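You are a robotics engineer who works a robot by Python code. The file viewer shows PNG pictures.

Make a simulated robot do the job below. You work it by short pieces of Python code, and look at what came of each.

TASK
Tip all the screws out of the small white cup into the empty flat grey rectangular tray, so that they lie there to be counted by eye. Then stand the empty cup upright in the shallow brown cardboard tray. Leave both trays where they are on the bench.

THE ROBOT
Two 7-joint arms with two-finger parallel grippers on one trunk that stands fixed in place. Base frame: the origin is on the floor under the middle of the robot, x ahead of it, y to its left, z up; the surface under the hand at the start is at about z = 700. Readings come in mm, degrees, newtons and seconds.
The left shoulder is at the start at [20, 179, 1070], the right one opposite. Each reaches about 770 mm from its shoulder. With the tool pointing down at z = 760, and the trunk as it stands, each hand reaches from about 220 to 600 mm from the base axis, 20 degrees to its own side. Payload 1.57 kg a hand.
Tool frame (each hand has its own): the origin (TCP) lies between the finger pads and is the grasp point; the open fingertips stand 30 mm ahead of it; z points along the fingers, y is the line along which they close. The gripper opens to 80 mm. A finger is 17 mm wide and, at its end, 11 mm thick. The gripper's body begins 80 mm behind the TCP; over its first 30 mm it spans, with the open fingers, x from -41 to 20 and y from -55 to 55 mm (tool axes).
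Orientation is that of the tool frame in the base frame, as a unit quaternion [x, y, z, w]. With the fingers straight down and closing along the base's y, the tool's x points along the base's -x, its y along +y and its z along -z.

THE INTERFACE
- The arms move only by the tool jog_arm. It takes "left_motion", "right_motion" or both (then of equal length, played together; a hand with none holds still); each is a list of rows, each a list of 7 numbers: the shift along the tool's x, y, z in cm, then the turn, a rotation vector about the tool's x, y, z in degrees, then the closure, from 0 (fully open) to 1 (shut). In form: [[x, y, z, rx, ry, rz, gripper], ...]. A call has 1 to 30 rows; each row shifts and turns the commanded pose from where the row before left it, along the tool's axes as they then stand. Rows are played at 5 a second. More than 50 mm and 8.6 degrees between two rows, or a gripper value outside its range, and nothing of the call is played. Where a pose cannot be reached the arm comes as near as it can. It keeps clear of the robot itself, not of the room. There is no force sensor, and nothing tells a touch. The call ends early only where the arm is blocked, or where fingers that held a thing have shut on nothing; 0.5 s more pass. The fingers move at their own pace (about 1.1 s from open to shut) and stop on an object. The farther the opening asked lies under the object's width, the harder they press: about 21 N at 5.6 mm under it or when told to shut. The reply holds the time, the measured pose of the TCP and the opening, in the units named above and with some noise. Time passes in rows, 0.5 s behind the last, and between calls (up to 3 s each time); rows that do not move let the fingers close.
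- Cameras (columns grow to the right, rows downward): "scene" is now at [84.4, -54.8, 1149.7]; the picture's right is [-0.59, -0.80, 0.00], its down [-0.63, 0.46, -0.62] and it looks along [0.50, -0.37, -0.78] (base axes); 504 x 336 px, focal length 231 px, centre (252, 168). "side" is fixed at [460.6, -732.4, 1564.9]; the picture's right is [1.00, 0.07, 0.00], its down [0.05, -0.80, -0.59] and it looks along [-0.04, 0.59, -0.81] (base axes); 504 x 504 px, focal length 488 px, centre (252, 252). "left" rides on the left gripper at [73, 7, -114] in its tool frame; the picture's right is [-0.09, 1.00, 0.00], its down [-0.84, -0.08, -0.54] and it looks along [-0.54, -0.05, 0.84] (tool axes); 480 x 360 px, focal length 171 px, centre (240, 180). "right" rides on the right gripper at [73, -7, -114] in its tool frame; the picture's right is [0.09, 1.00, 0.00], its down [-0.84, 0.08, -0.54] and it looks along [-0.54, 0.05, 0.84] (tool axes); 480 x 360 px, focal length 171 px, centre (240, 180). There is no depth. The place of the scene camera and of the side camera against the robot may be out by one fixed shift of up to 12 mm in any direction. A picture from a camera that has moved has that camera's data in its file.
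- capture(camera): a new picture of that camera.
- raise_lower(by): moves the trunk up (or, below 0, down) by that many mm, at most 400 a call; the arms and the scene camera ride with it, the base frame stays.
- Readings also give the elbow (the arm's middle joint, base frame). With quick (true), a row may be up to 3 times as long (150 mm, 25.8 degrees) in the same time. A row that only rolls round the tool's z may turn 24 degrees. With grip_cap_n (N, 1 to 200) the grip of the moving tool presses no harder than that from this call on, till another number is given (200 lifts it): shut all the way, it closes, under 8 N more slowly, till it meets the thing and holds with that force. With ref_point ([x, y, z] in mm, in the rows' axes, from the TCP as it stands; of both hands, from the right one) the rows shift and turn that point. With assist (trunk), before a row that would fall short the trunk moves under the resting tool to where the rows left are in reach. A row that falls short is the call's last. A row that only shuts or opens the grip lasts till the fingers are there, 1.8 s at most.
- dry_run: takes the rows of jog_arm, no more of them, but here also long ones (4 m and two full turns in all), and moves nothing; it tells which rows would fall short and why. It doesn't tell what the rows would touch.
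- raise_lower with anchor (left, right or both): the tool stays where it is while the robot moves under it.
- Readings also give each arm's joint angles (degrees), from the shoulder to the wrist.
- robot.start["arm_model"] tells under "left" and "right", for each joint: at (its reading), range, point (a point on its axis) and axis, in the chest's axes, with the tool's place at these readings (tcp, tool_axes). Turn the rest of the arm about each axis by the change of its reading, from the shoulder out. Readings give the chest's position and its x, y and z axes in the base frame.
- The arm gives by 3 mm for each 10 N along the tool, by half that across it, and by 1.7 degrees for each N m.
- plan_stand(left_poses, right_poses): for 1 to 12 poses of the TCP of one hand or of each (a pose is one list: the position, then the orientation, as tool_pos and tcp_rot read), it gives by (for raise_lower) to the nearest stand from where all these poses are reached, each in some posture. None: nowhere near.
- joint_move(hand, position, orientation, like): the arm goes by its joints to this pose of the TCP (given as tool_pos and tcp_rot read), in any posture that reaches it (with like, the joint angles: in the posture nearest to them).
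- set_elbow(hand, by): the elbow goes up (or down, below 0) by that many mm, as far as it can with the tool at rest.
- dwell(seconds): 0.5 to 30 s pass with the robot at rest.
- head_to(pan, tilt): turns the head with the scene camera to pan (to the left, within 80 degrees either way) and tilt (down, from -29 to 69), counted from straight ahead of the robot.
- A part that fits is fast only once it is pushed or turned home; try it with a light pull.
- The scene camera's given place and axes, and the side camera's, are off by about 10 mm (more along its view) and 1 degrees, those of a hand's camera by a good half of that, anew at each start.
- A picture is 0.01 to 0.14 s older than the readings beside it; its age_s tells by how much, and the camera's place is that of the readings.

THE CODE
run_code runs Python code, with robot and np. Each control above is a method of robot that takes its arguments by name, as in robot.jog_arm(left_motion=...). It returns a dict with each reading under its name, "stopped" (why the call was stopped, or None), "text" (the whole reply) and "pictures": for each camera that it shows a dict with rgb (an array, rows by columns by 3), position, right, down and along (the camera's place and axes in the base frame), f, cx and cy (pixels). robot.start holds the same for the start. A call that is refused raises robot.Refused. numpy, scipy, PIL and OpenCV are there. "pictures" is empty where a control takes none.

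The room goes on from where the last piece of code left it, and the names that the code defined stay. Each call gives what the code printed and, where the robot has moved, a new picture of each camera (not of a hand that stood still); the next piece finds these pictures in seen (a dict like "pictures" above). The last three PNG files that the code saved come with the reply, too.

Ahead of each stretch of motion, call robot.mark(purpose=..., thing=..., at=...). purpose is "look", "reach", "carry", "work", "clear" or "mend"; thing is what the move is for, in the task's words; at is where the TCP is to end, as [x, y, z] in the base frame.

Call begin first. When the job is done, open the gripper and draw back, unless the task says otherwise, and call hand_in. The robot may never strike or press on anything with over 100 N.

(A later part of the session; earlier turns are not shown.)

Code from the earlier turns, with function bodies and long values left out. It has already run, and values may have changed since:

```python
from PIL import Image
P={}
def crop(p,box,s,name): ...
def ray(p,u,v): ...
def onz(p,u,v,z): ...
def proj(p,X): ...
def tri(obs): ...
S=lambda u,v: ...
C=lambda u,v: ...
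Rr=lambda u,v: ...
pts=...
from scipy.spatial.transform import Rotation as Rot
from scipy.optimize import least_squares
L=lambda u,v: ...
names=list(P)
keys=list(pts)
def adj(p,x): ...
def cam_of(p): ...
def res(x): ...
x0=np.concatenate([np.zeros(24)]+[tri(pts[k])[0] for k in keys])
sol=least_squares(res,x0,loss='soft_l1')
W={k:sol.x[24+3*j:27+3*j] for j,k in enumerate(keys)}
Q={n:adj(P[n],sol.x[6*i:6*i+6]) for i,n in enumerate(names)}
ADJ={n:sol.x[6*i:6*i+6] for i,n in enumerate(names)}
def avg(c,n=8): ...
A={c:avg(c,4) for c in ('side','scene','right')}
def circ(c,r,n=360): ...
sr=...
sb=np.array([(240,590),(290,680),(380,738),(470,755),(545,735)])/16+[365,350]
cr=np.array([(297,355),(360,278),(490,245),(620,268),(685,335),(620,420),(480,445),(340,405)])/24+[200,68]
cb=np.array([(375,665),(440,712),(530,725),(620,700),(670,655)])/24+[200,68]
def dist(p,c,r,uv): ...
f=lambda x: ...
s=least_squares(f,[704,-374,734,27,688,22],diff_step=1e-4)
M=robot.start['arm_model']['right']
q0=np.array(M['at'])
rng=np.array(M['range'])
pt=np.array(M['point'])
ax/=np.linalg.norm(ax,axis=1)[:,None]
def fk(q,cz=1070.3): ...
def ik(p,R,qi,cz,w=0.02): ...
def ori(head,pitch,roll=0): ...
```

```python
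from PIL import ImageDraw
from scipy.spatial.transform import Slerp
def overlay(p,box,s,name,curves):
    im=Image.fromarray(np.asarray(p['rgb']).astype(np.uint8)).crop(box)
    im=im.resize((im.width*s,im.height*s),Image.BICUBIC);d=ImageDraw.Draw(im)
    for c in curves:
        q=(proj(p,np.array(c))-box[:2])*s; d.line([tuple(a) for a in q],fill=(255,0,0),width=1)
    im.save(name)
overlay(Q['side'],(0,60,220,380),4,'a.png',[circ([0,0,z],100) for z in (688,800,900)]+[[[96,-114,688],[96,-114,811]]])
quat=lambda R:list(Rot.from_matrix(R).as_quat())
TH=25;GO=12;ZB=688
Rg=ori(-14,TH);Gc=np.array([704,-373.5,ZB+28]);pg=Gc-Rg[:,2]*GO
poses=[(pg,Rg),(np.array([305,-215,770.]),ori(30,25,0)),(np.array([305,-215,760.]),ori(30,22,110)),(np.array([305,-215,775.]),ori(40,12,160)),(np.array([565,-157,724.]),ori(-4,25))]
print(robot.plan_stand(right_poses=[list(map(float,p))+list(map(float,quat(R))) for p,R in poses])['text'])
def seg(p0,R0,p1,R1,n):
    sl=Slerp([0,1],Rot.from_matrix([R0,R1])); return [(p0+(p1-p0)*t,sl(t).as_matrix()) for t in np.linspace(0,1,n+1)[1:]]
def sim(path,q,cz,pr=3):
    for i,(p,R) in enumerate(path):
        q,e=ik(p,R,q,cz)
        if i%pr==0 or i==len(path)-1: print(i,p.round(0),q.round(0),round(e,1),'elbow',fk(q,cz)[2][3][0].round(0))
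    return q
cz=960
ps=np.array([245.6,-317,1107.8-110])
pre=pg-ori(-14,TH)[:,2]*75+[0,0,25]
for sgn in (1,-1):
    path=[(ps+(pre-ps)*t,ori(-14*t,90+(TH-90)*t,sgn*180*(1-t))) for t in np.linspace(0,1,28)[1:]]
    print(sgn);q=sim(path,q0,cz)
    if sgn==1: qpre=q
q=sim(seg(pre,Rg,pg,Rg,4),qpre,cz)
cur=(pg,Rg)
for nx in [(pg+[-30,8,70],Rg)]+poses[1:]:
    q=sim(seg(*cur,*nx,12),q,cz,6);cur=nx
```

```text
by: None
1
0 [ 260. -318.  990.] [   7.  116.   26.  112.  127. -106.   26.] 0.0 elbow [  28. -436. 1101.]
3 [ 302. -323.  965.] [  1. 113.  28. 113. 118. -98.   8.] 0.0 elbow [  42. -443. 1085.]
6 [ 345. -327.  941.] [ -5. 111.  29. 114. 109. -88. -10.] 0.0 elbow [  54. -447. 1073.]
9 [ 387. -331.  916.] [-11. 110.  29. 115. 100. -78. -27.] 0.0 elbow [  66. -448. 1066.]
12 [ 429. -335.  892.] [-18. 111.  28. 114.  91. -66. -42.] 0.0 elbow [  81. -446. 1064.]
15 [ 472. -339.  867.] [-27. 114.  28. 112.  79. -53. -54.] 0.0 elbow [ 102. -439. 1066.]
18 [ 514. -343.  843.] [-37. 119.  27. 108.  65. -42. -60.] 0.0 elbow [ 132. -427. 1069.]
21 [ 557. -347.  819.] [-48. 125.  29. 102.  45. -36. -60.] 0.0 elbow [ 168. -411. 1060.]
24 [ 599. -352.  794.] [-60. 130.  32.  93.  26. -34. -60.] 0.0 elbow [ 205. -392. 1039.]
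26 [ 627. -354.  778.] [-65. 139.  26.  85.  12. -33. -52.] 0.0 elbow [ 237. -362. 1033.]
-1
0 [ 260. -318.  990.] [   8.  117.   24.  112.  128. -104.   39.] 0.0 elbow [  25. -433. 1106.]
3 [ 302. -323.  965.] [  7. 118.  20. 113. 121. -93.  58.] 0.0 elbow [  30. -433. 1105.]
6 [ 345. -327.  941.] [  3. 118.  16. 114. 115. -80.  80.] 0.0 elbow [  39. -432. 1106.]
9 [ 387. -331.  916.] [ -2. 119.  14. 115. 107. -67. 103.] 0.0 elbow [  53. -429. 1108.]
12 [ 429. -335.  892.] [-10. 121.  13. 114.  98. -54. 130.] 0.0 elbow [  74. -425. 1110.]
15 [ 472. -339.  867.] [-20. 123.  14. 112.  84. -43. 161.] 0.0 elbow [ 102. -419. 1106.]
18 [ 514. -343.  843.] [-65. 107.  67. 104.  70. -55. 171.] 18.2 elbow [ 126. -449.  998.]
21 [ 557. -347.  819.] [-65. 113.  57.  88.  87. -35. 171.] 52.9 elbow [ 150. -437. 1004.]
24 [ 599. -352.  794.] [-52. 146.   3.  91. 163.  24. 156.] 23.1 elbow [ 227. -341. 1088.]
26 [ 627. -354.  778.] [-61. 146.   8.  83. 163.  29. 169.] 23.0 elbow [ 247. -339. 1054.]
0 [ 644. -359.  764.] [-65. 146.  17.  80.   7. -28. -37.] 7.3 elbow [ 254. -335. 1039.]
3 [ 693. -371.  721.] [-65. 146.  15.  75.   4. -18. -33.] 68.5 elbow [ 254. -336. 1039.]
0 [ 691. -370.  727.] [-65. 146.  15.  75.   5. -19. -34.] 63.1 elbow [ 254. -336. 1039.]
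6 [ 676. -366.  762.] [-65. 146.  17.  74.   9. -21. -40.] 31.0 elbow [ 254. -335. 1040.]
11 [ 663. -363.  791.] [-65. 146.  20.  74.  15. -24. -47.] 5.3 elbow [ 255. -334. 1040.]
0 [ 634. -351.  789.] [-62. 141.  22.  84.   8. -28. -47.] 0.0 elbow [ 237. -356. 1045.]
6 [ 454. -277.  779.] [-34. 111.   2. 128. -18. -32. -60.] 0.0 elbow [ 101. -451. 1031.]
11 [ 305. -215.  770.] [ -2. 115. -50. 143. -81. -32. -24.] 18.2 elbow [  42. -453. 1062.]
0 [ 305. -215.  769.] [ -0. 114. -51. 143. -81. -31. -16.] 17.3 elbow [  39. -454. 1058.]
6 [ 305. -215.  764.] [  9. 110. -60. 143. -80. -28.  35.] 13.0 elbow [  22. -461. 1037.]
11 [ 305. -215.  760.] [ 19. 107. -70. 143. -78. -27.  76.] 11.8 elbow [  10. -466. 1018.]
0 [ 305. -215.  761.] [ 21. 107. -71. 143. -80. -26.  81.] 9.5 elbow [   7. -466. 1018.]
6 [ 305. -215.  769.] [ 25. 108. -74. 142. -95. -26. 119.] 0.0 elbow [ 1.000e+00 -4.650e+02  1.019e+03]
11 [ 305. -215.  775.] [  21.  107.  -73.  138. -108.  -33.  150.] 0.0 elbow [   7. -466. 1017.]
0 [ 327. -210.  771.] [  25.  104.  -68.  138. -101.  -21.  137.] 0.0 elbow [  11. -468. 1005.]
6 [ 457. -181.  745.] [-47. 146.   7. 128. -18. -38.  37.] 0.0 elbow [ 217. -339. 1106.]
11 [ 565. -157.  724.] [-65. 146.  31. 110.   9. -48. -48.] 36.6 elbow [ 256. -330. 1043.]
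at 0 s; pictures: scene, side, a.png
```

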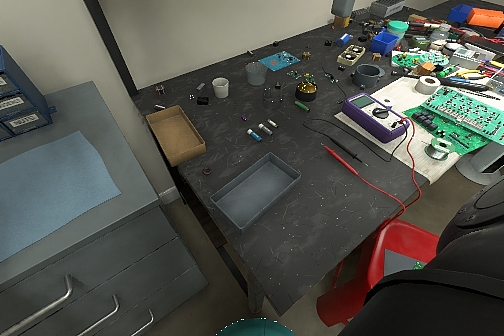

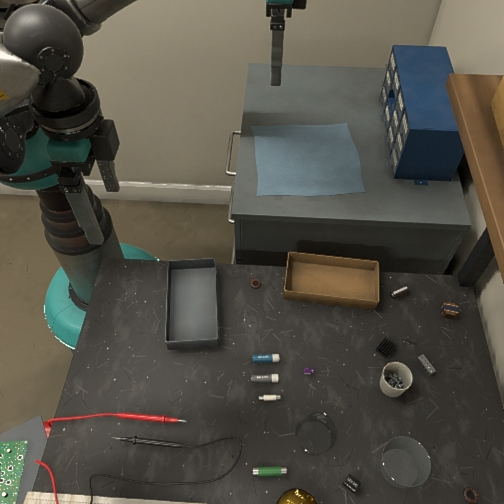

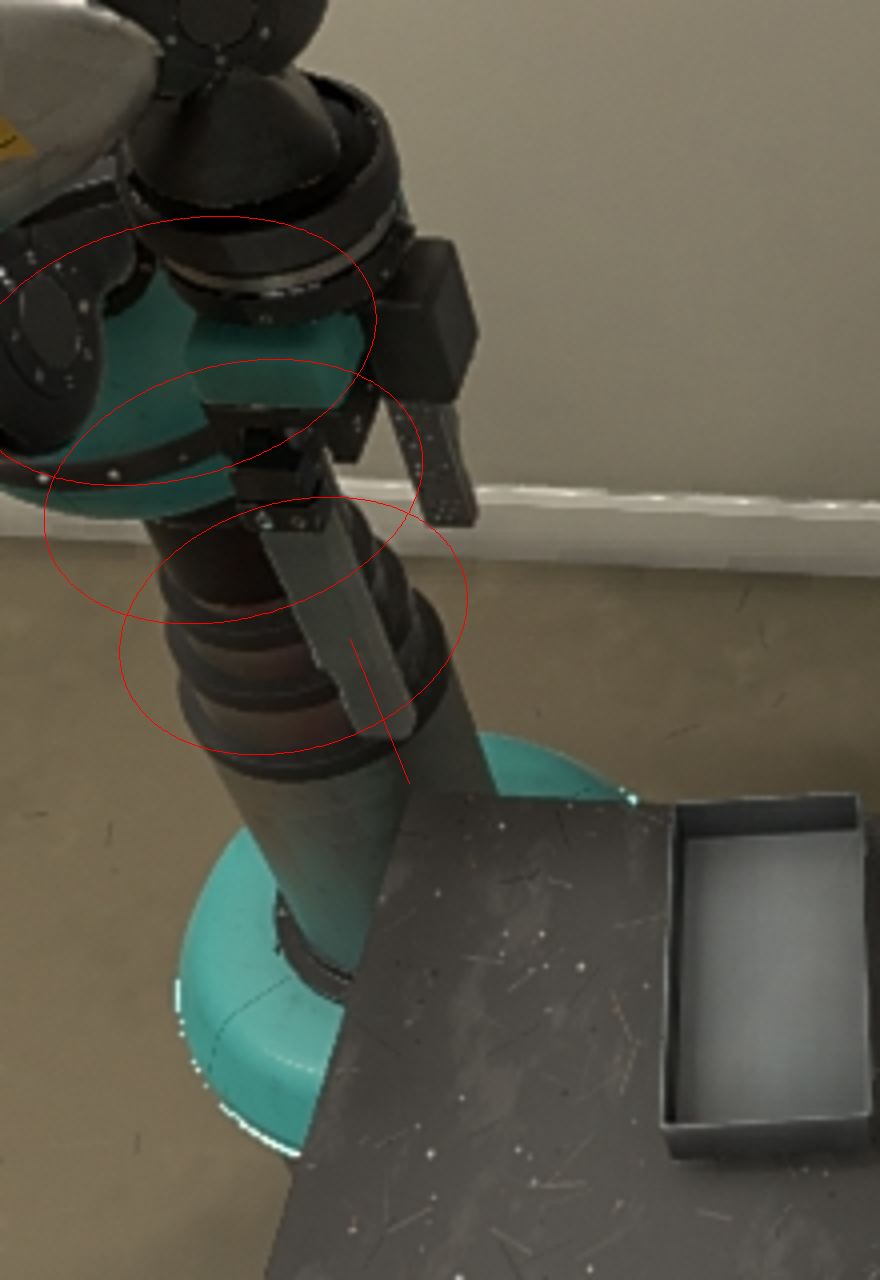

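```python
def ps_(poses): return robot.plan_stand(right_poses=[list(map(float,p))+list(map(float,quat(R))) for p,R in poses])['text']
print('grasp',ps_([(pg,Rg)]),'place',ps_([poses[-1]]))
for h in (30,45,55,65):
    pp=[(np.array([305,-215,780.]),ori(h,25,0)),(np.array([305,-215,760.]),ori(h,22,110)),(np.array([305,-215,775.]),ori(h+10,12,160))]
    print(h,[ps_([a]) for a in pp],ps_(pp+[(pg,Rg),poses[-1]]))
cz=990
q,e=ik(pre,Rg,np.array([60,55,-70,70,7,-30,-97.]),cz);print(q.round(0),e);qpre=q
q=sim(seg(pre,Rg,pg,Rg,4),qpre,cz)
cur=(pg,Rg);h=45
for nx in [(pg+[-30,8,70],Rg),(np.array([305,-215,780.]),ori(h,25,0)),(np.array([305,-215,760.]),ori(h,22,110)),(np.array([305,-215,775.]),ori(h+10,12,160)),poses[-1]]:
    q=sim(seg(*cur,*nx,12),q,cz,6);cur=nx
for t in np.linspace(0,1,9):
    p,R,J=fk(q0+(qpre-q0)*t,cz);print(p.round(0),R[:,2].round(2),J[3][0].round(0),J[5][0].round(0))
```

```text
grasp by: -100.0 place by: 0.0
30 ['by: 0.0', 'by: 0.0', 'by: 0.0'] by: None
45 ['by: 0.0', 'by: 0.0', 'by: 0.0'] by: -100.0
55 ['by: 0.0', 'by: 0.0', 'by: 0.0'] by: -100.0
65 ['by: 0.0', 'by: 0.0', 'by: 0.0'] by: -100.0
[  64.   55.  -75.   82.   14.  -42. -106.] 0.00553099069147649
0 [ 644. -359.  764.] [  63.   51.  -75.   75.   14.  -38. -107.] 0.0 elbow [ 206. -389.  906.]
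3 [ 693. -371.  721.] [  65.   36.  -77.   44.   16.  -22. -111.] 0.0 elbow [ 251. -329.  890.]
0 [ 691. -370.  727.] [  65.   38.  -77.   47.   16.  -23. -111.] 0.0 elbow [ 247. -335.  892.]
6 [ 676. -366.  762.] [  67.   45.  -77.   61.   18.  -31. -111.] 0.0 elbow [ 231. -365.  907.]
11 [ 663. -363.  791.] [  69.   49.  -77.   70.   21.  -37. -112.] 0.0 elbow [ 220. -382.  921.]
0 [ 634. -351.  790.] [  67.   56.  -77.   81.   20.  -36. -112.] 0.0 elbow [ 193. -406.  923.]
6 [ 454. -277.  785.] [  56.   87.  -80.  121.    9.  -15. -107.] 0.0 elbow [  57. -469.  971.]
11 [ 305. -215.  780.] [  72.  106. -107.  137.  -14.    8. -103.] 0.0 elbow [ -35. -466.  999.]
0 [ 305. -215.  778.] [  71.  106. -107.  137.  -10.    9.  -98.] 0.0 elbow [ -34. -467.  999.]
6 [ 305. -215.  768.] [  68.  104. -108.  135.   15.   11.  -70.] 0.0 elbow [ -25. -468.  999.]
11 [ 305. -215.  760.] [  65.  103. -108.  134.   35.   13.  -46.] 0.0 elbow [ -17. -469.  998.]
0 [ 305. -215.  761.] [  61.  102. -104.  133.   33.   15.  -39.] 0.0 elbow [ -14. -470. 1001.]
6 [ 305. -215.  769.] [ 50. 101. -94. 128.  26.  25.  -8.] 0.0 elbow [-1.000e+00 -4.710e+02  1.005e+03]
11 [ 305. -215.  775.] [ 47.  99. -92. 124.  27.  34.  10.] 0.0 elbow [   8. -471. 1000.]
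0 [ 327. -210.  771.] [ 47.  97. -86. 124.  16.  25.  14.] 0.0 elbow [  17. -472.  996.]
6 [ 457. -181.  745.] [  53.   69.  -70.  122. -139.   43.  111.] 0.0 elbow [ 129. -442.  920.]
11 [ 565. -157.  724.] [ 104.   22. -146.  100. -163.   59.  133.] 16.8 elbow [ 293. -274. 1035.]
[ 246. -317. 1028.] [ 0. -0. -1.] [  23. -432. 1136.] [ 246. -317. 1238.]
[ 296. -375.  996.] [ 0.18  0.02 -0.98] [  19. -452. 1097.] [ 257. -379. 1202.]
[ 340. -431.  953.] [ 0.32 -0.02 -0.95] [  23. -464. 1056.] [ 273. -426. 1152.]
[ 382. -474.  904.] [ 0.41 -0.1  -0.91] [  37. -470. 1016.] [ 295. -452. 1094.]
[ 425. -498.  855.] [ 0.48 -0.2  -0.86] [  59. -469.  980.] [ 324. -457. 1035.]
[ 472. -499.  814.] [ 0.55 -0.28 -0.79] [  88. -461.  950.] [ 356. -440.  979.]
[ 525. -476.  787.] [ 0.65 -0.33 -0.69] [ 122. -446.  928.] [ 389. -407.  931.]
[ 579. -427.  775.] [ 0.76 -0.32 -0.56] [ 158. -426.  916.] [ 419. -360.  893.]
[ 627. -354.  778.] [ 0.88 -0.22 -0.42] [ 193. -402.  912.] [ 443. -308.  867.]
at 0 s; pictures: scene, side
```

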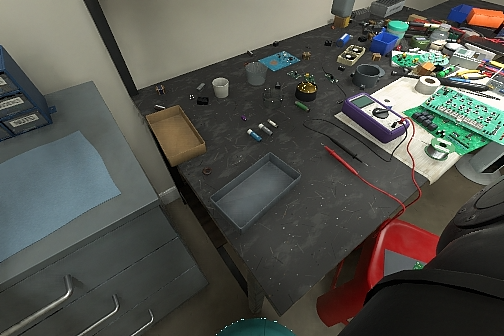

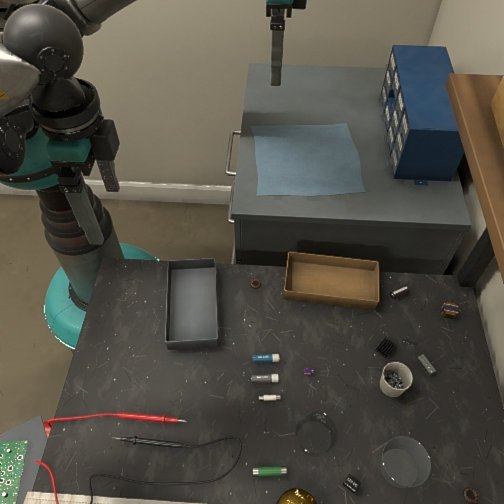

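```python
pre=np.array([600,-347.5,825.])
qpre,e=ik(pre,Rg,np.array([62,62,-76,90,14,-45,-106.]),975);print(qpre.round(0),e)
print([fk(q0+(qpre-q0)*t,975)[0].round(0) for t in np.linspace(0,1,7)])
robot.mark(purpose='reach',thing='small white cup',at=[float(a) for a in pg])
r=robot.raise_lower(by=-95);print(r['text'])
r=robot.joint_move(hand='right',position=[float(a) for a in pre],orientation=[float(a) for a in quat(Rg)],like=[float(a) for a in qpre]);print(r['text'])
```

```text
[  69.   62.  -74.   96.   22.  -51. -110.] 0.0036455171253678732
[array([ 246., -317., 1013.]), array([ 300., -386.,  971.]), array([ 351., -443.,  919.]), array([ 407., -472.,  868.]), array([ 470., -467.,  830.]), array([ 538., -425.,  816.]), array([ 600., -348.,  825.])]
clock: 1.7
left_tool_pos: [462.3, 20.4, 1021.1]
left_tcp_rot: [0.0, 1.0, 0.0, 0.001]
left_gripper_width: 80.2
left_joint angles: [117.1, 5.4, -82.2, 47.5, -75.7, 115.2, -132.7]
left_elbow: [282.9, 181.2, 1112.4]
right_tool_pos: [245.0, -316.9, 1012.9]
right_tcp_rot: [0.0, 1.0, 0.001, 0.0]
right_gripper_width: 80.3
right_joint angles: [8.7, 117.4, 25.5, 111.4, 130.1, -108.3, 32.3]
right_elbow: [21.1, -431.2, 1120.7]
trunk travel left (down, up): [-28.0, 542.0]
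chest position: [-1.1, -0.5, 973.5]
chest axes: [[1.0, 0.0, 0.0], [0.0, 1.0, 0.0], [0.0, 0.0, 1.0]]
head pan, tilt: [-36.4, 51.5]
clock: 5.1
left_tool_pos: [462.4, 20.1, 1020.3]
left_tcp_rot: [0.0, 1.0, 0.0, 0.0]
left_gripper_width: 80.2
left_joint angles: [116.8, 5.4, -81.7, 47.6, -76.2, 115.4, -132.7]
left_elbow: [279.3, 179.5, 1110.3]
right_tool_pos: [600.9, -346.7, 825.5]
right_tcp_rot: [0.837, -0.099, 0.533, 0.067]
right_gripper_width: 80.3
right_joint angles: [68.1, 61.5, -72.0, 95.7, 22.0, -51.2, -111.7]
right_elbow: [175.4, -423.5, 921.9]
trunk travel left (down, up): [-28.0, 542.0]
chest position: [-1.1, -0.5, 973.6]
chest axes: [[1.0, 0.0, 0.0], [0.0, 1.0, 0.0], [0.0, 0.0, 1.0]]
head pan, tilt: [-36.4, 51.5]
at 5 s; pictures: scene, right, left, side
```

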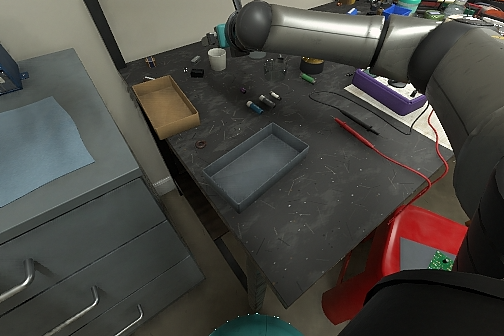

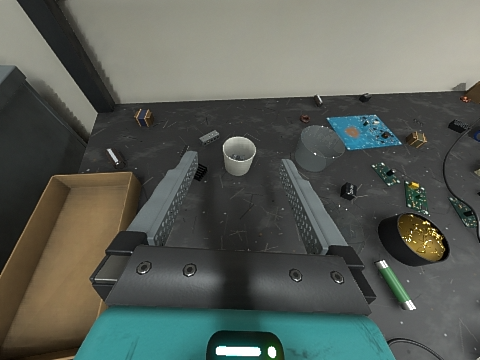

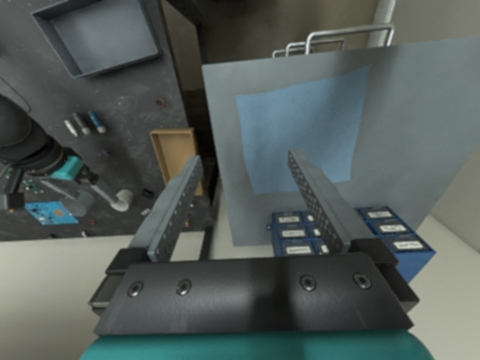

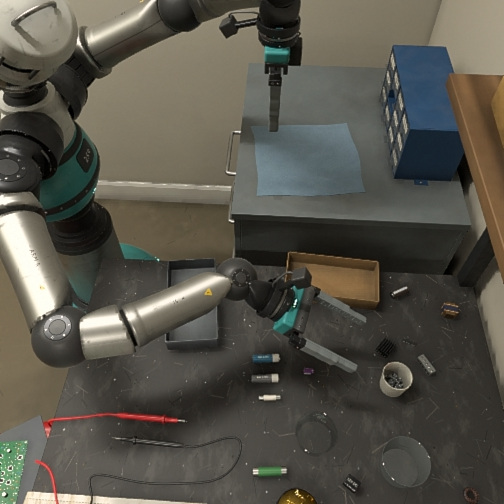

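```python
st1=r
P1={c:avg(c,4) for c in ('side','scene','right','left')}
crop(P1['right'],(80,90,340,220),6,'a.png')
crop(P1['side'],(210,240,430,410),6,'b.png')
crop(P1['side'],(200,0,330,140),7,'c.png')
for k in('cuprim','b2','b3','trafo','heat'): print(k,(proj(P1['right'],W[k])-[80,90])*6)
print({k:v for k,v in P1['right'].items() if k!='rgb'})
```

```text
cuprim [951.87092553 383.07928455]
b2 [-170.60059128  552.4694251 ]
b3 [307.6140266  532.18580735]
trafo [379.69231463 193.18037004]
heat [685.15360085 511.68230673]
{'position': array([ 532.2, -321.9,  940.9]), 'right': array([-0.1994, -0.9758,  0.09  ]), 'down': array([-0.84  ,  0.123 , -0.5284]), 'along': array([ 0.5045, -0.181 , -0.8442]), 'f': 170.8, 'cx': 240.0, 'cy': 180.0, 'age_s': 0.029}
at 5 s; pictures: a.png, b.png, c.png
```

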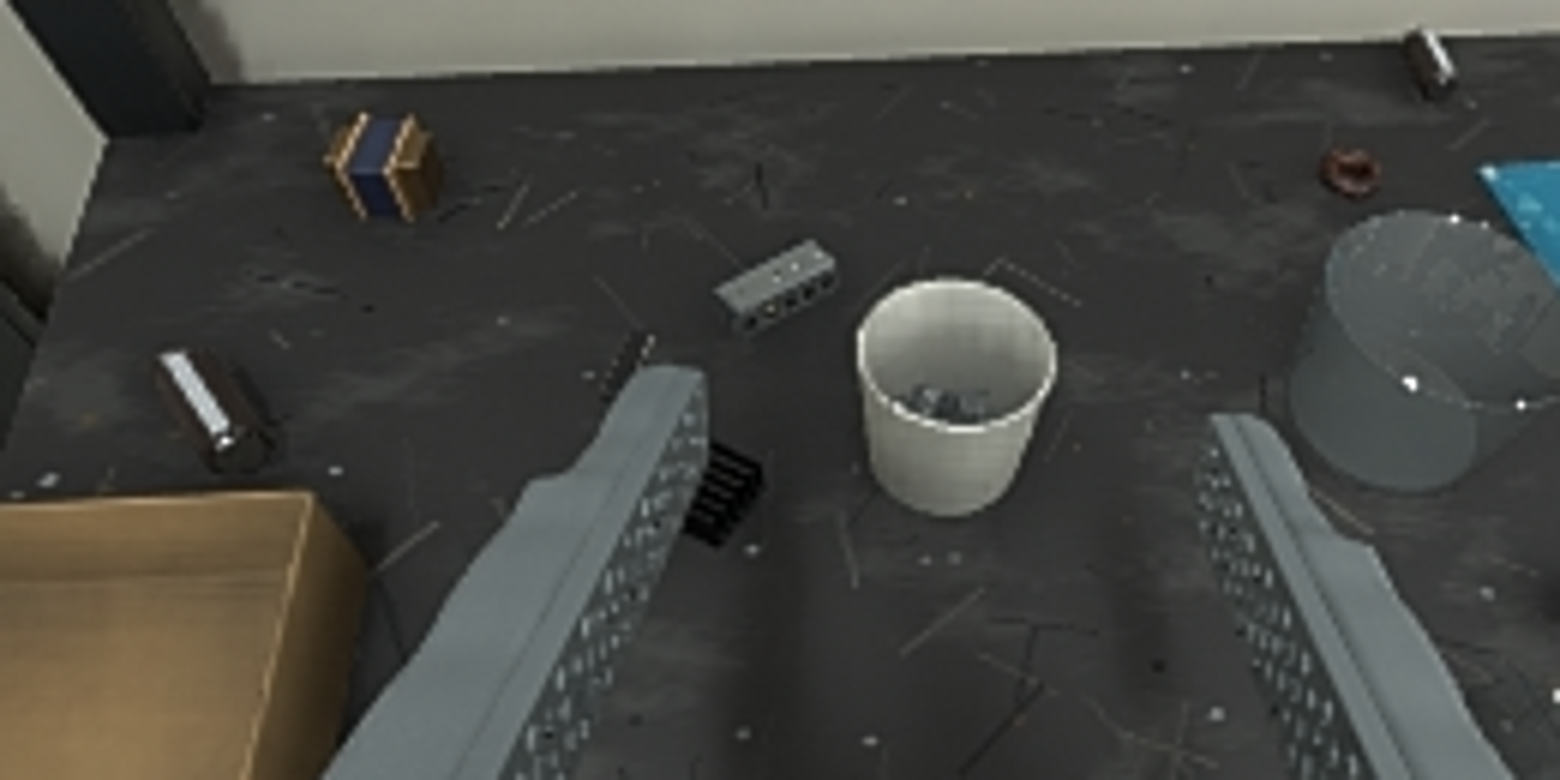

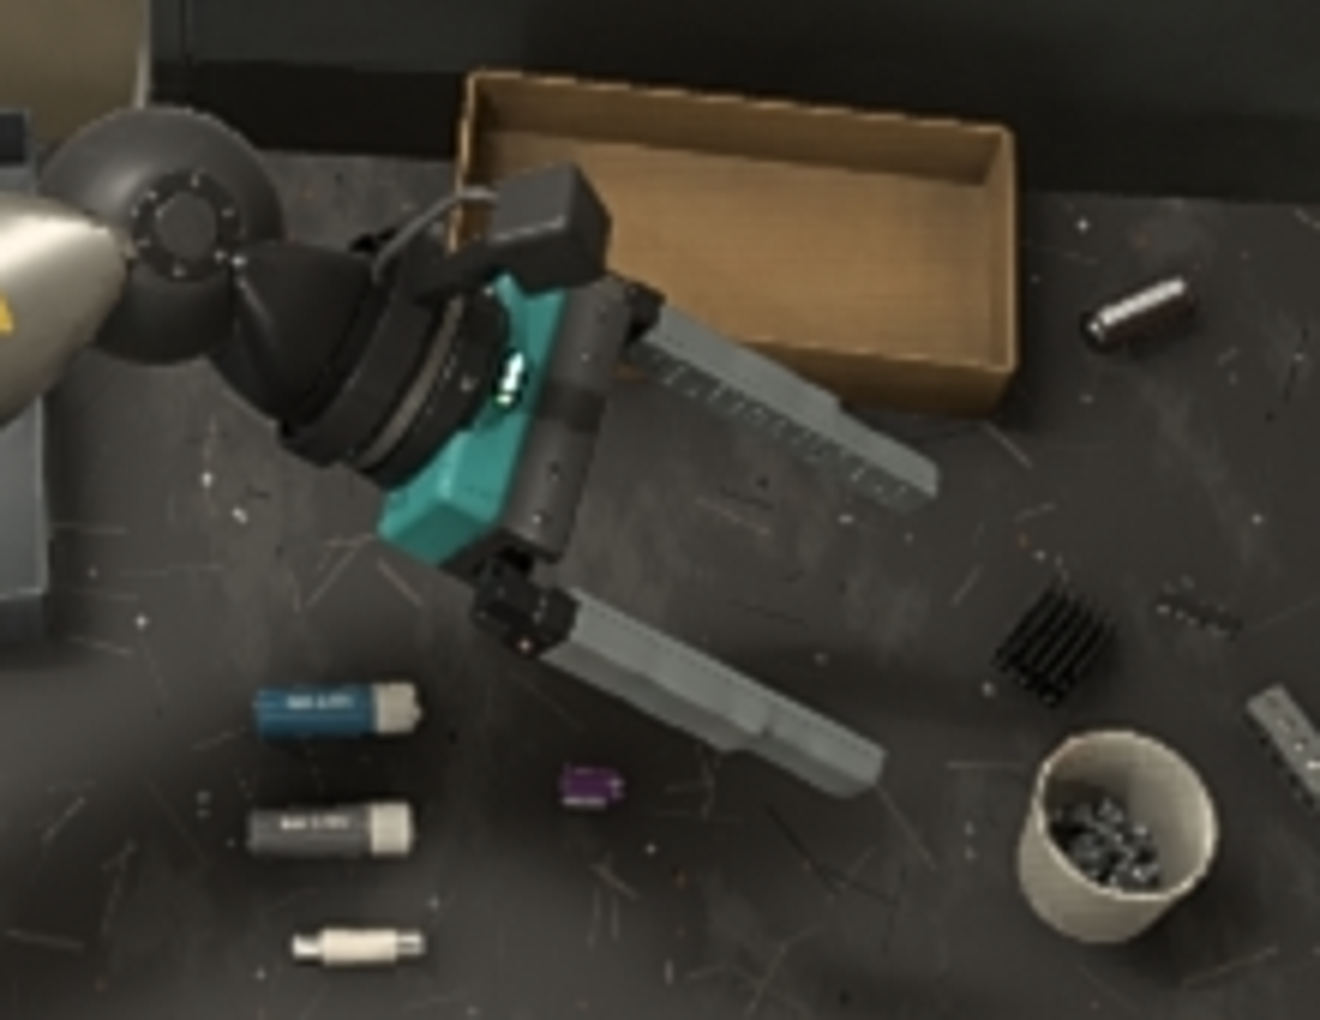

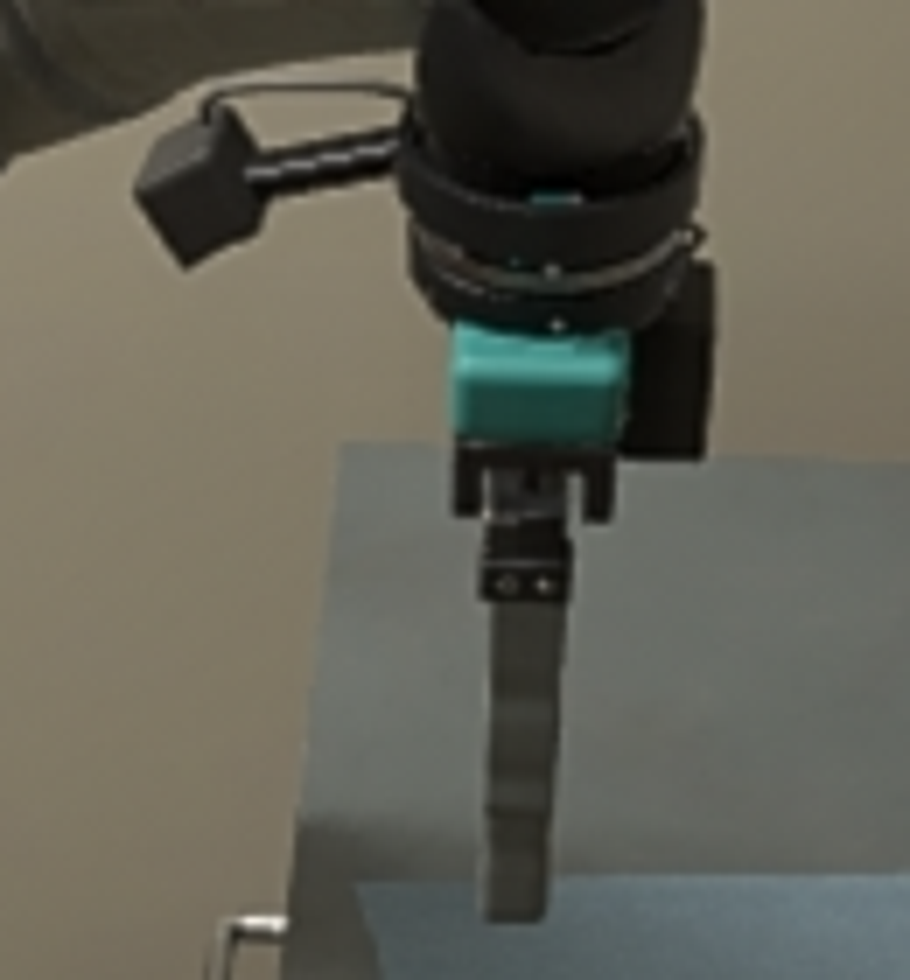

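```python
R1=lambda u,v:(P1['right'],80+u/6,90+v/6)
S1=lambda u,v:(P1['side'],210+u/6,240+v/6)
for n in P: P[n]['name']=n; P1[n]['name']=n
pts['cuprim'].append(R1(957,355)); pts['b3'].append(R1(309,494)); pts['trafo'].append(R1(382,163))
pts['b2'].append((P1['right'],52.5,175.5))
pts['s1']=[S1(988,690),R1(752,549)];pts['s2']=[S1(1083,225),R1(49,480)];pts['s3']=[S1(1087,398),R1(336,470)];pts['s4']=[S1(1257,518),R1(503,321)];pts['s5']=[S1(970,853),R1(955,557)]
pts['ring2']=[S(1324,1060),R1(1351,171),Rr(95,783)]
pts['green']=[S(519,966),C(861,332),L(233,497),(P1['right'],395.5,285)]
def pose(r,h='right'): return np.array(r[h+'_tool_pos']),Rot.from_quat(r[h+'_tcp_rot']).as_matrix()
p1,Rm1=pose(st1)
anch=[(R1(703,371),p1+Rm1@[8.5,-40,30],1.0),(R1(1212,416),p1+Rm1@[8.5,40,30],1.0),(S1(885,752),p1+Rm1@[8.5,40,30],0.7),(S1(921,511),p1+Rm1@[-8.5,-40,30],0.7),((P1['side'],200+516/7,922/7),np.array([462.4,-26,990.3]),1.2)]
def adj2(p,x):
    B=np.stack([p['right'],p['down'],p['along']],1);B2=B@Rot.from_rotvec(np.radians(x[3:])).as_matrix();q=dict(p)
    q['position']=p['position']+B@x[:3];q['right'],q['down'],q['along']=B2.T;return q
def bundle():
    global W,ADJ
    keys=list(pts)
    def res(x):
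        cache={}
        def cam(p):
            if id(p) not in cache: i=names.index(p['name']);cache[id(p)]=adj2(p,x[6*i:6*i+6])
            return cache[id(p)]
        r=[]
        for i,n in enumerate(names):
            s=(8,0.7) if n in('scene','side') else (4,0.4)
            r+=list(x[6*i:6*i+3]/s[0])+list(x[6*i+3:6*i+6]/s[1])
        for j,k in enumerate(keys):
            for p,u,v in pts[k]: r+=list((proj(cam(p),x[24+3*j:27+3*j])-[u,v])/0.5)
        for (p,u,v),X,s in anch: r+=list((proj(cam(p),X)-[u,v])/s)
        return np.array(r)
    sol=least_squares(res,np.concatenate([np.zeros(24)]+[tri(pts[k])[0] for k in keys]),loss='soft_l1')
    print(sol.x[:24].reshape(4,6).round(1), np.sqrt(np.mean(sol.fun[24:]**2))*.5, sol.fun[-2*len(anch):].round(1))
    W={k:sol.x[24+3*j:27+3*j] for j,k in enumerate(keys)};ADJ={n:sol.x[6*i:6*i+6] for i,n in enumerate(names)}
    for k in W: print(k,W[k].round(1))
bundle()
cal=lambda p,n:adj2(p,ADJ[n])
rr=np.array([(860,350),(890,300),(950,281),(1020,300),(1054,360),(1020,412),(950,428),(885,402)])/6+[80,90]
rb=np.array([(885,490),(915,510),(950,516),(990,503)])/6+[80,90]
qs,qc,qr=cal(P['side'],'side'),cal(P['scene'],'scene'),cal(P1['right'],'right')
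f=lambda x:np.concatenate([np.concatenate([dist(q,x[:3],x[3],a),dist(q,[x[0],x[1],x[4]],x[5],b)]) for q,a,b in((qs,sr,sb),(qc,cr,cb),(qr,rr,rb))])
s=least_squares(f,[704,-374,738,26,692,22],diff_step=1e-4); print(s.x.round(1),np.abs(s.fun).max())
```

```text
[[ -9.1 -11.4  -5.3  -0.2   0.1  -0.1]
 [  1.8  -5.9   1.3   0.1   0.6   0. ]
 [ -2.7   4.2   1.4  -0.4  -0.2  -0.4]
 [  0.7  -0.9  -5.3  -0.4   0.   -0.2]] 0.37409637604591345 [ 0.7 -0.2 -0.3 -0.3  1.4 -0.8 -4.2  1.6 -0.5 -1.6]
cuprim [ 705.3 -374.9  744.1]
g1 [ 257.3 -145.   730.9]
g2 [ 354.8 -131.4  727.2]
g3 [ 379.1 -317.9  732.1]
g4 [ 283.4 -330.1  731.8]
b1 [ 509.3 -102.7  727.1]
b2 [ 698.7 -118.2  731.6]
b3 [ 690.  -216.6  731.9]
b4 [ 502.1 -203.1  733.5]
purple [ 552.2 -359.5  704.6]
ring [ 443.4 -170.4  701.3]
bluecap [ 490.6 -338.1  707.5]
greycap [ 490.8 -378.   707. ]
trafo [ 837.3 -212.8  709.6]
heat [ 701.  -301.2  705.8]
probe [ 339.  -466.8  709.4]
cab1 [383.9 -42.4 775.4]
cab2 [888.6 -42.3 776.2]
cloth1 [436.3  11.4 778.5]
cloth2 [673.7  36.9 777.8]
s1 [ 679.8 -316.5  700. ]
s2 [ 729.7 -133.7  697.4]
s3 [ 723.3 -205.6  697.7]
s4 [ 774.8 -248.4  697.9]
s5 [ 669.3 -371.5  700.1]
ring2 [ 812.6 -553.2  703.2]
green [ 486.6 -539.3  708.6]
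[ 705.5 -375.1  744.    25.4  697.8   21.6] 0.6545680664058586
at 5 s; pictures: none, as the robot has not moved
```

```python
from scipy.interpolate import PchipInterpolator
ZB=698.5
def rows_of(cur,path,g):
    p,R=cur;out=[];gs=np.broadcast_to(g,len(path))
    for (p2,R2),gi in zip(path,gs):
        out.append([float(a) for a in list(R.T@(p2-p)/10)+list(np.degrees(Rot.from_matrix(R.T@R2).as_rotvec()))+[gi]]);p,R=p2,R2
    return out
def G2pose(k):
    R=ori(*k[3:6]);return np.array(k[:3],float)-R[:,2]*GO,R
def curve(keys,ts):
    f=PchipInterpolator(ts,np.array(keys,float));return [G2pose(f(t)) for t in range(1,ts[-1]+1)]
def stat(rows):
    a=np.array(rows);print(len(a),'mm',(np.linalg.norm(a[:,:3],axis=1)*10).round(0),'deg',np.linalg.norm(a[:,3:6],axis=1).round(1))
Gc=np.array([705.5,-375.1,ZB+28.5])
print('heat corner',(onz(qs,210+1057/6,240+705/6,700)-Gc)@Rg[:,1])
cur=(pre,Rg)
k0=list(pre+Rg[:,2]*GO)+[-14,25,0]
hz=np.array([np.cos(np.radians(-14)),np.sin(np.radians(-14)),0])
kg=list(Gc)+[-14,25,0]
app=curve([k0,list(Gc-hz*82+[0,0,76])+[-14,25,0],list(Gc-hz*35+[0,0,20])+[-14,25,0],list(Gc-hz*4+[0,0,2])+[-14,25,0],kg],[0,2,6,10,11])
stat(rows_of(cur,app,0))
print(robot.dry_run(right_motion=rows_of(cur,app,0.1)))
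for h in (45,55):
    ks=[kg,[680,-368,790,-14,25,0],[500,-280,800,15,25,0],[315,-205,785,h,25,0],[315,-205,775,h,25,80],[315,-205,770,h,20,130],[315,-205,785,h+8,12,160],[315,-205,800,h,20,100],[450,-180,800,20,25,0],[575,-157,790,-4,25,0],[575,-157,730,-4,25,0]]
    print(h,robot.dry_run(right_motion=rows_of(cur,[G2pose(k) for k in ks],0.1))['text'])
```

```text
heat corner -51.71094832851723
11 mm [11. 13. 17. 21. 20. 15. 11. 10.  8.  7.  4.] deg [0. 0. 0. 0. 0. 0. 0. 0. 0. 0. 0.]
{'stopped': None, 'text': 'every row is in reach', 'every row is in reach': '', 'pictures': {}}
45 every row is in reach
55 every row is in reach
at 5 s; pictures: scene, side
```

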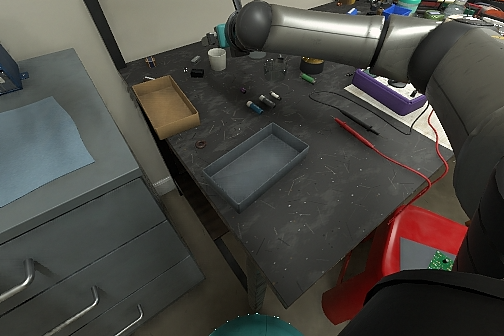

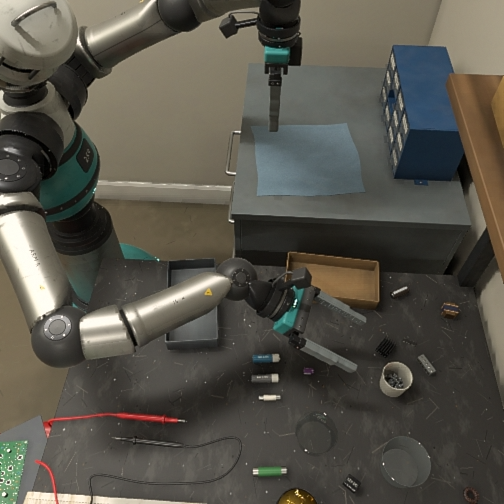

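```python
def go(path,g,**kw):
    global cur,last
    r=robot.jog_arm(right_motion=rows_of(cur,path,g),**kw);last=r
    cur=path[-1];p,R=pose(r)
    print('stopped',r['stopped'],'t',r['clock'],'pos',p,'err',(p-cur[0]).round(1),np.degrees(Rot.from_matrix(R@cur[1].T).as_rotvec()).round(1),'w',r['right_gripper_width'],'q',r['right_joint angles'],'elbow',r['right_elbow'],'chest',r['chest position'])
    return r
fl=lambda v:[round(float(a),1) for a in v]
robot.mark(purpose='reach',thing='small white cup',at=fl(app[-1][0]))
r=go(app,np.minimum(0.15,np.arange(1,12)*0.05))
P2={c:avg(c,3) for c in ('side','right')}
cupc=[circ([705.5,-375.1,744],25.4),circ([705.5,-375.1,698],21.6)]
overlay(cal(P2['right'],'right'),(150,90,330,260),6,'a.png',cupc)
crop(P2['side'],(260,290,440,430),6,'b.png')
```

```text
stopped None t 7.6 pos [ 694.8 -372.4  731.9] err [-0.1  0.1 -0.2] [-0.  -0.2  0.1] w 68.1 q [66.7, 38.7, -75.6, 48.4, 20.4, -24.7, -116.2] elbow [247.3, -339.6, 883.5] chest [-1.1, -0.5, 973.6]
at 8 s; pictures: scene, right, side, a.png, b.png
```

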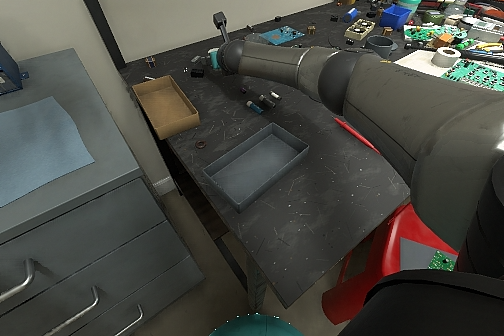

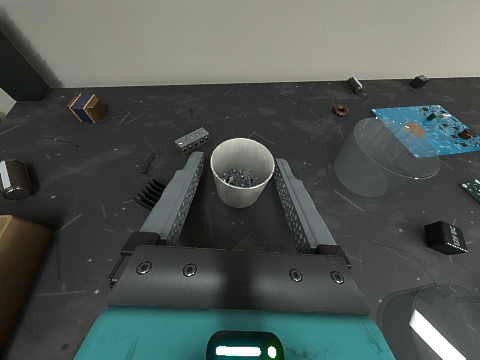

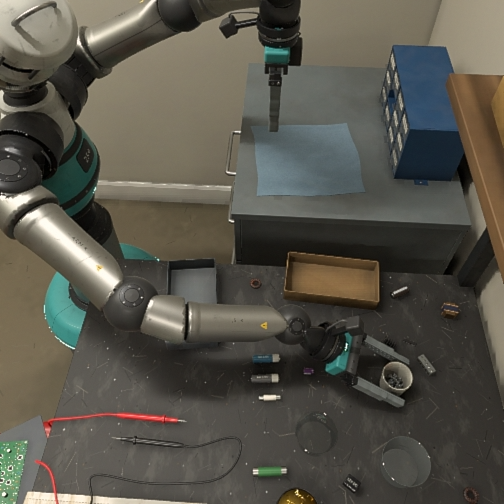

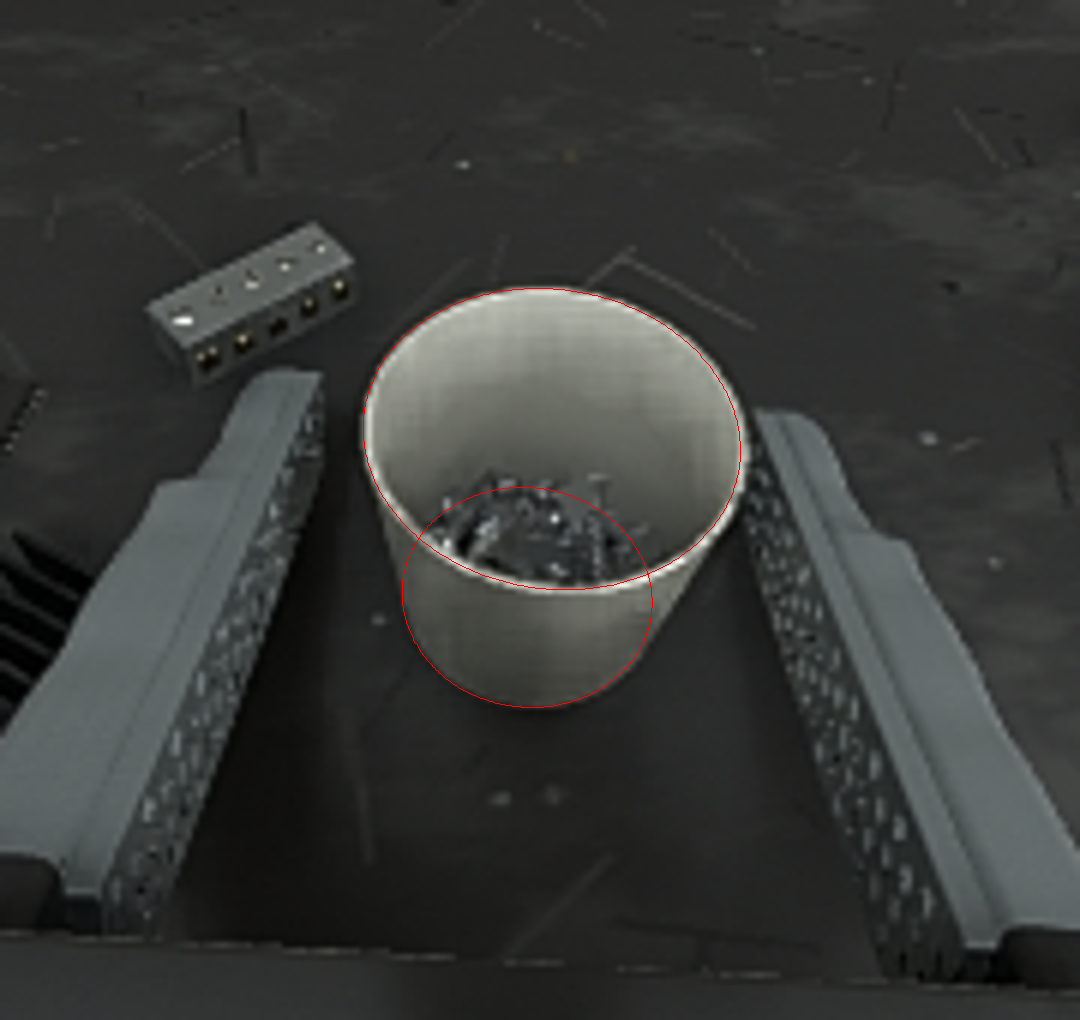

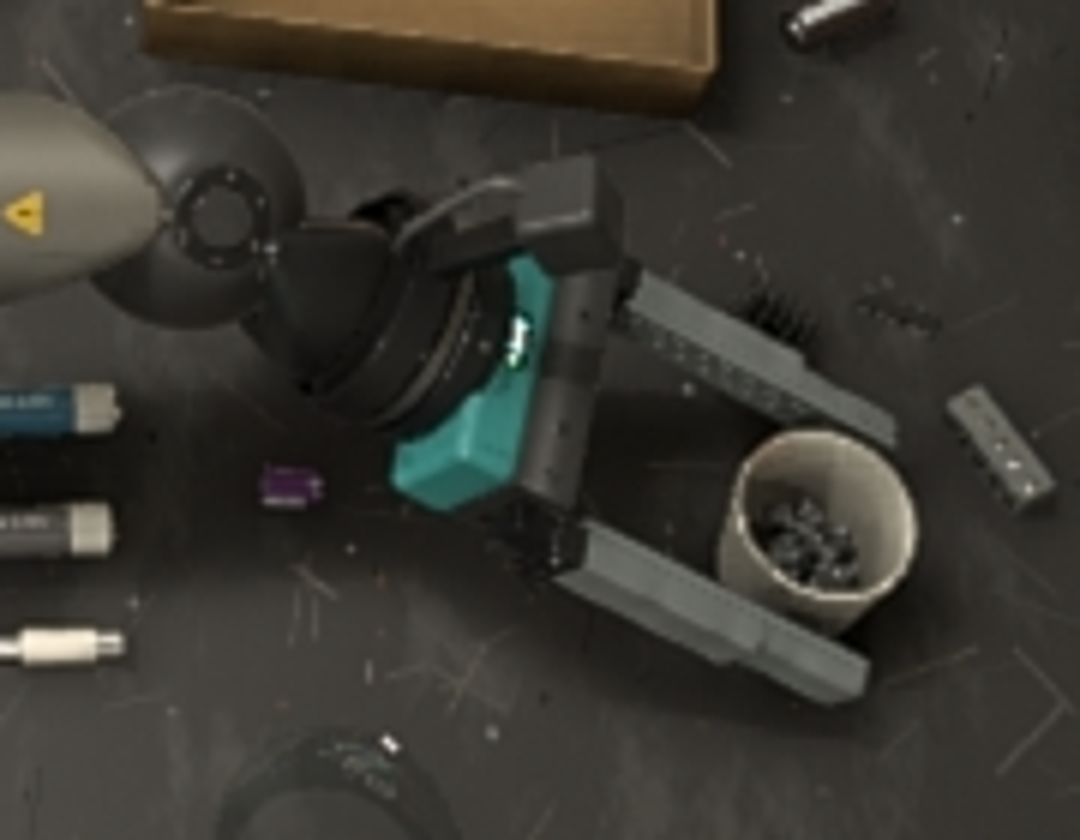

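```python
r=go([cur],1.0,grip_cap_n=12)
TC=np.mean([W[k] for k in('g1','g2','g3','g4')],0);TU=(W['g4']+W['g3']-W['g1']-W['g2']);TU[2]=0;TU/=np.linalg.norm(TU);TV=np.array([-TU[1],TU[0],0])
BC=np.mean([W[k] for k in('b1','b2','b3','b4')],0);BU=(W['b2']+W['b3']-W['b1']-W['b4']);BU[2]=0;BU/=np.linalg.norm(BU);BV=np.array([-BU[1],BU[0],0])
print(TC,TU,BC,BU)
def boxp(x,y,z,s=4):
    g=np.meshgrid(*[np.linspace(a,b,max(2,int(abs(b-a)/s)+1)) for a,b in(x,y,z)]);return np.stack([a.ravel() for a in g],1)
def sph(c,r):
    v=np.random.RandomState(0).randn(600,3);return np.array(c)+r*v/np.linalg.norm(v,axis=1)[:,None]
pG,RG=cur
tot=lambda X:(np.array(X)-pG)@RG
rimT=tot(circ([705.5,-375.1,744.5],26.2,72));botT=tot(circ([705.5,-375.1,698],22,72));axT=RG.T@[0,0,1]
def parts(w=49):
    h=w/2
    return {'cup':np.concatenate([rimT*t+botT*(1-t) for t in np.linspace(0,1,8)]),
    'fing':np.concatenate([boxp((-9,9),(s*h,s*(h+11)),(0,30)) for s in(1,-1)]+[boxp((-10,10),(s*h,s*(h+16)),(-80,0)) for s in(1,-1)]),
    'body':np.concatenate([boxp((-21,21),(-55,55),(-125,-80)),boxp((-42,-20),(-35,35),(-140,-88))]),
    'wrist':np.concatenate([sph([0,0,-150],42),sph([0,0,-210],42)]),'cam':sph([80,-7,-124],24)}
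def clear(p,R,w=49,C=None,U=None,top=732):
    C=TC if C is None else C;U=TU if U is None else U;V=np.array([-U[1],U[0],0]);o={}
    for k,X in parts(w).items():
        X=X@R.T+p;a=np.abs((X-C)@U)-94;b=np.abs((X-C)@V)-49
        dh=np.where((a<0)&(b<0),-np.maximum(a,b),np.hypot(np.maximum(a,0),np.maximum(b,0)))
        o[k]=(int(np.min(np.hypot(dh,np.maximum(X[:,2]-top,0)))),int(X[:,2].min()-ZB))
    return o
def lipkey(s,v,hz_,h,p,ro):
    R=ori(h,p,ro);X=(rimT-[0,0,GO])@R.T;lip=X[np.argmin(X[:,2])]
    G=TC+TU*s+TV*v-lip;G[2]=ZB+hz_-lip[2];return list(G)+[h,p,ro]
def show(path):
    for p,R in path:
        a=R@axT;X=rimT@R.T+p;l=X[np.argmin(X[:,2])]
        print(p.round(0),'tilt %.0f dir %.0f lip s %.0f v %.0f h %.0f'%(np.degrees(np.arccos(np.clip(a[2],-1,1))),np.degrees(np.arctan2(a[1],a[0])),(l-TC)@TU,(l-TC)@TV,l[2]-ZB),clear(p,R))
H=48
pk=[lipkey(5,4,55,H,25,70),lipkey(5,2,33,H,25,100),lipkey(-8,2,27,H,24,120),lipkey(-25,4,25,H+3,21,140),lipkey(-36,6,27,H+7,15,158),lipkey(-38,6,34,H+9,10,166)]
show([G2pose(k) for k in pk])
```

```text
stopped None t 9.2 pos [ 694.4 -373.2  732.6] err [-0.5 -0.7  0.5] [-0.  -0.3  0.1] w 48.9 q [66.6, 38.6, -75.4, 48.3, 20.1, -24.7, -116.0] elbow [246.4, -338.8, 881.5] chest [-1.1, -0.5, 973.6]
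[ 318.64058471 -231.08529186  730.49652764] [ 0.13457354 -0.99090361  0.        ] [ 600.01601578 -160.16537627  731.00601729] [ 0.99705034 -0.07675039  0.        ]
[ 301. -220.  774.] tilt 63 dir -58 lip s 5 v 4 h 55 {'cup': (20, 37), 'fing': (15, 29), 'body': (37, 55), 'wrist': (84, 97), 'cam': (101, 134)}
[ 307. -227.  762.] tilt 88 dir -69 lip s 5 v 2 h 33 {'cup': (24, 33), 'fing': (4, 17), 'body': (31, 45), 'wrist': (72, 85), 'cam': (60, 85)}
[ 311. -220.  760.] tilt 104 dir -78 lip s -8 v 2 h 27 {'cup': (23, 27), 'fing': (4, 17), 'body': (34, 40), 'wrist': (66, 80), 'cam': (33, 56)}
[ 311. -212.  759.] tilt 120 dir -87 lip s -25 v 4 h 25 {'cup': (22, 25), 'fing': (4, 22), 'body': (34, 41), 'wrist': (57, 72), 'cam': (8, 28)}
[ 313. -210.  760.] tilt 135 dir -97 lip s -36 v 6 h 27 {'cup': (22, 27), 'fing': (9, 32), 'body': (28, 43), 'wrist': (43, 57), 'cam': (0, 0)}
[ 310. -212.  764.] tilt 142 dir -102 lip s -38 v 6 h 34 {'cup': (27, 34), 'fing': (16, 43), 'body': (27, 46), 'wrist': (37, 49), 'cam': (2, -11)}
at 9 s; pictures: scene, right, side
```

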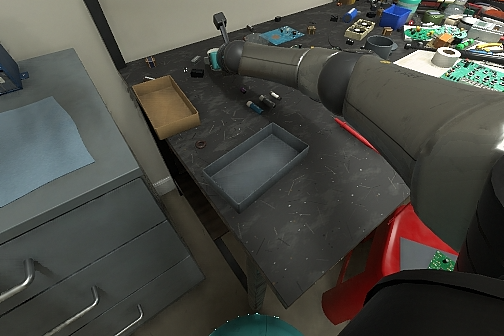

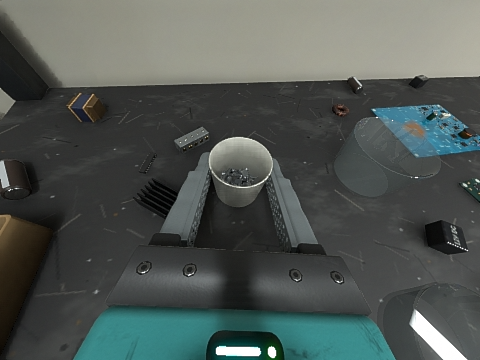

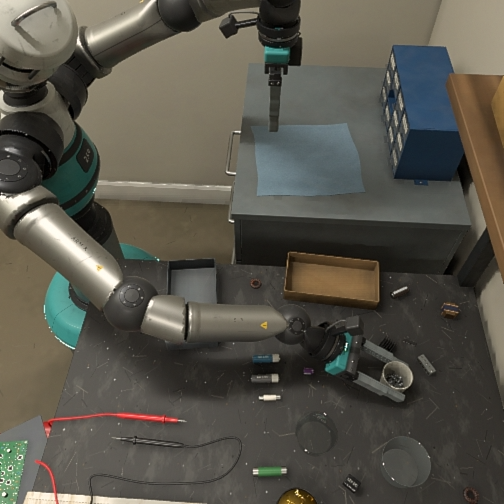

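```python
import functools
parts=functools.lru_cache(None)(parts)
def roll_for(tilt,p):
    c=(np.cos(np.radians(tilt))-np.sin(np.radians(25))*np.sin(np.radians(p)))/(np.cos(np.radians(25))*np.cos(np.radians(p)))
    return np.degrees(np.arccos(c)) if abs(c)<=1 else None
for tilt,s_ in ((90,5),(105,-5),(115,-15),(125,-25),(135,-30)):
  for h in (42,50):
    out=[]
    for p in (5,10,15,20,25,30):
        ro=roll_for(tilt,p)
        if ro is None: continue
        for z in range(16,80,2):
            pp=G2pose(lipkey(s_,4,z,h,p,ro));c=clear(*pp)
            if min(min(v) for v in c.values())>=9: break
        a=pp[1]@axT;out.append((p,int(ro),z,int(np.degrees(np.arctan2(a[1],a[0])))))
    print(tilt,h,out)
```

```text
90 42 [(5, 92, 54, -73), (10, 94, 48, -73), (15, 97, 44, -73), (20, 99, 40, -74), (25, 102, 36, -75), (30, 105, 34, -77)]
90 50 [(5, 92, 52, -65), (10, 94, 48, -65), (15, 97, 44, -65), (20, 99, 40, -66), (25, 102, 38, -67), (30, 105, 34, -69)]
105 42 [(5, 109, 50, -75), (10, 111, 46, -77), (15, 114, 40, -79), (20, 118, 38, -82), (25, 122, 32, -85), (30, 126, 28, -89)]
105 50 [(5, 109, 50, -67), (10, 111, 44, -69), (15, 114, 40, -71), (20, 118, 36, -74), (25, 122, 32, -77), (30, 126, 28, -81)]
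115 42 [(5, 120, 48, -78), (10, 123, 42, -81), (15, 127, 38, -85), (20, 131, 34, -89), (25, 137, 30, -95), (30, 143, 22, -101)]
115 50 [(5, 120, 48, -70), (10, 123, 42, -73), (15, 127, 38, -77), (20, 131, 32, -81), (25, 137, 28, -87), (30, 143, 22, -93)]
125 42 [(5, 132, 52, -83), (10, 136, 40, -88), (15, 141, 34, -94), (20, 147, 30, -101), (25, 156, 22, -111)]
125 50 [(5, 132, 62, -75), (10, 136, 52, -80), (15, 141, 42, -86), (20, 147, 28, -93), (25, 156, 22, -103)]
135 42 [(5, 145, 52, -91), (10, 150, 44, -99), (15, 158, 38, -110), (20, 179, 32, -137)]
135 50 [(5, 145, 76, -83), (10, 150, 56, -91), (15, 158, 38, -102), (20, 179, 32, -129)]
at 9 s; pictures: none, as the robot has not moved
```

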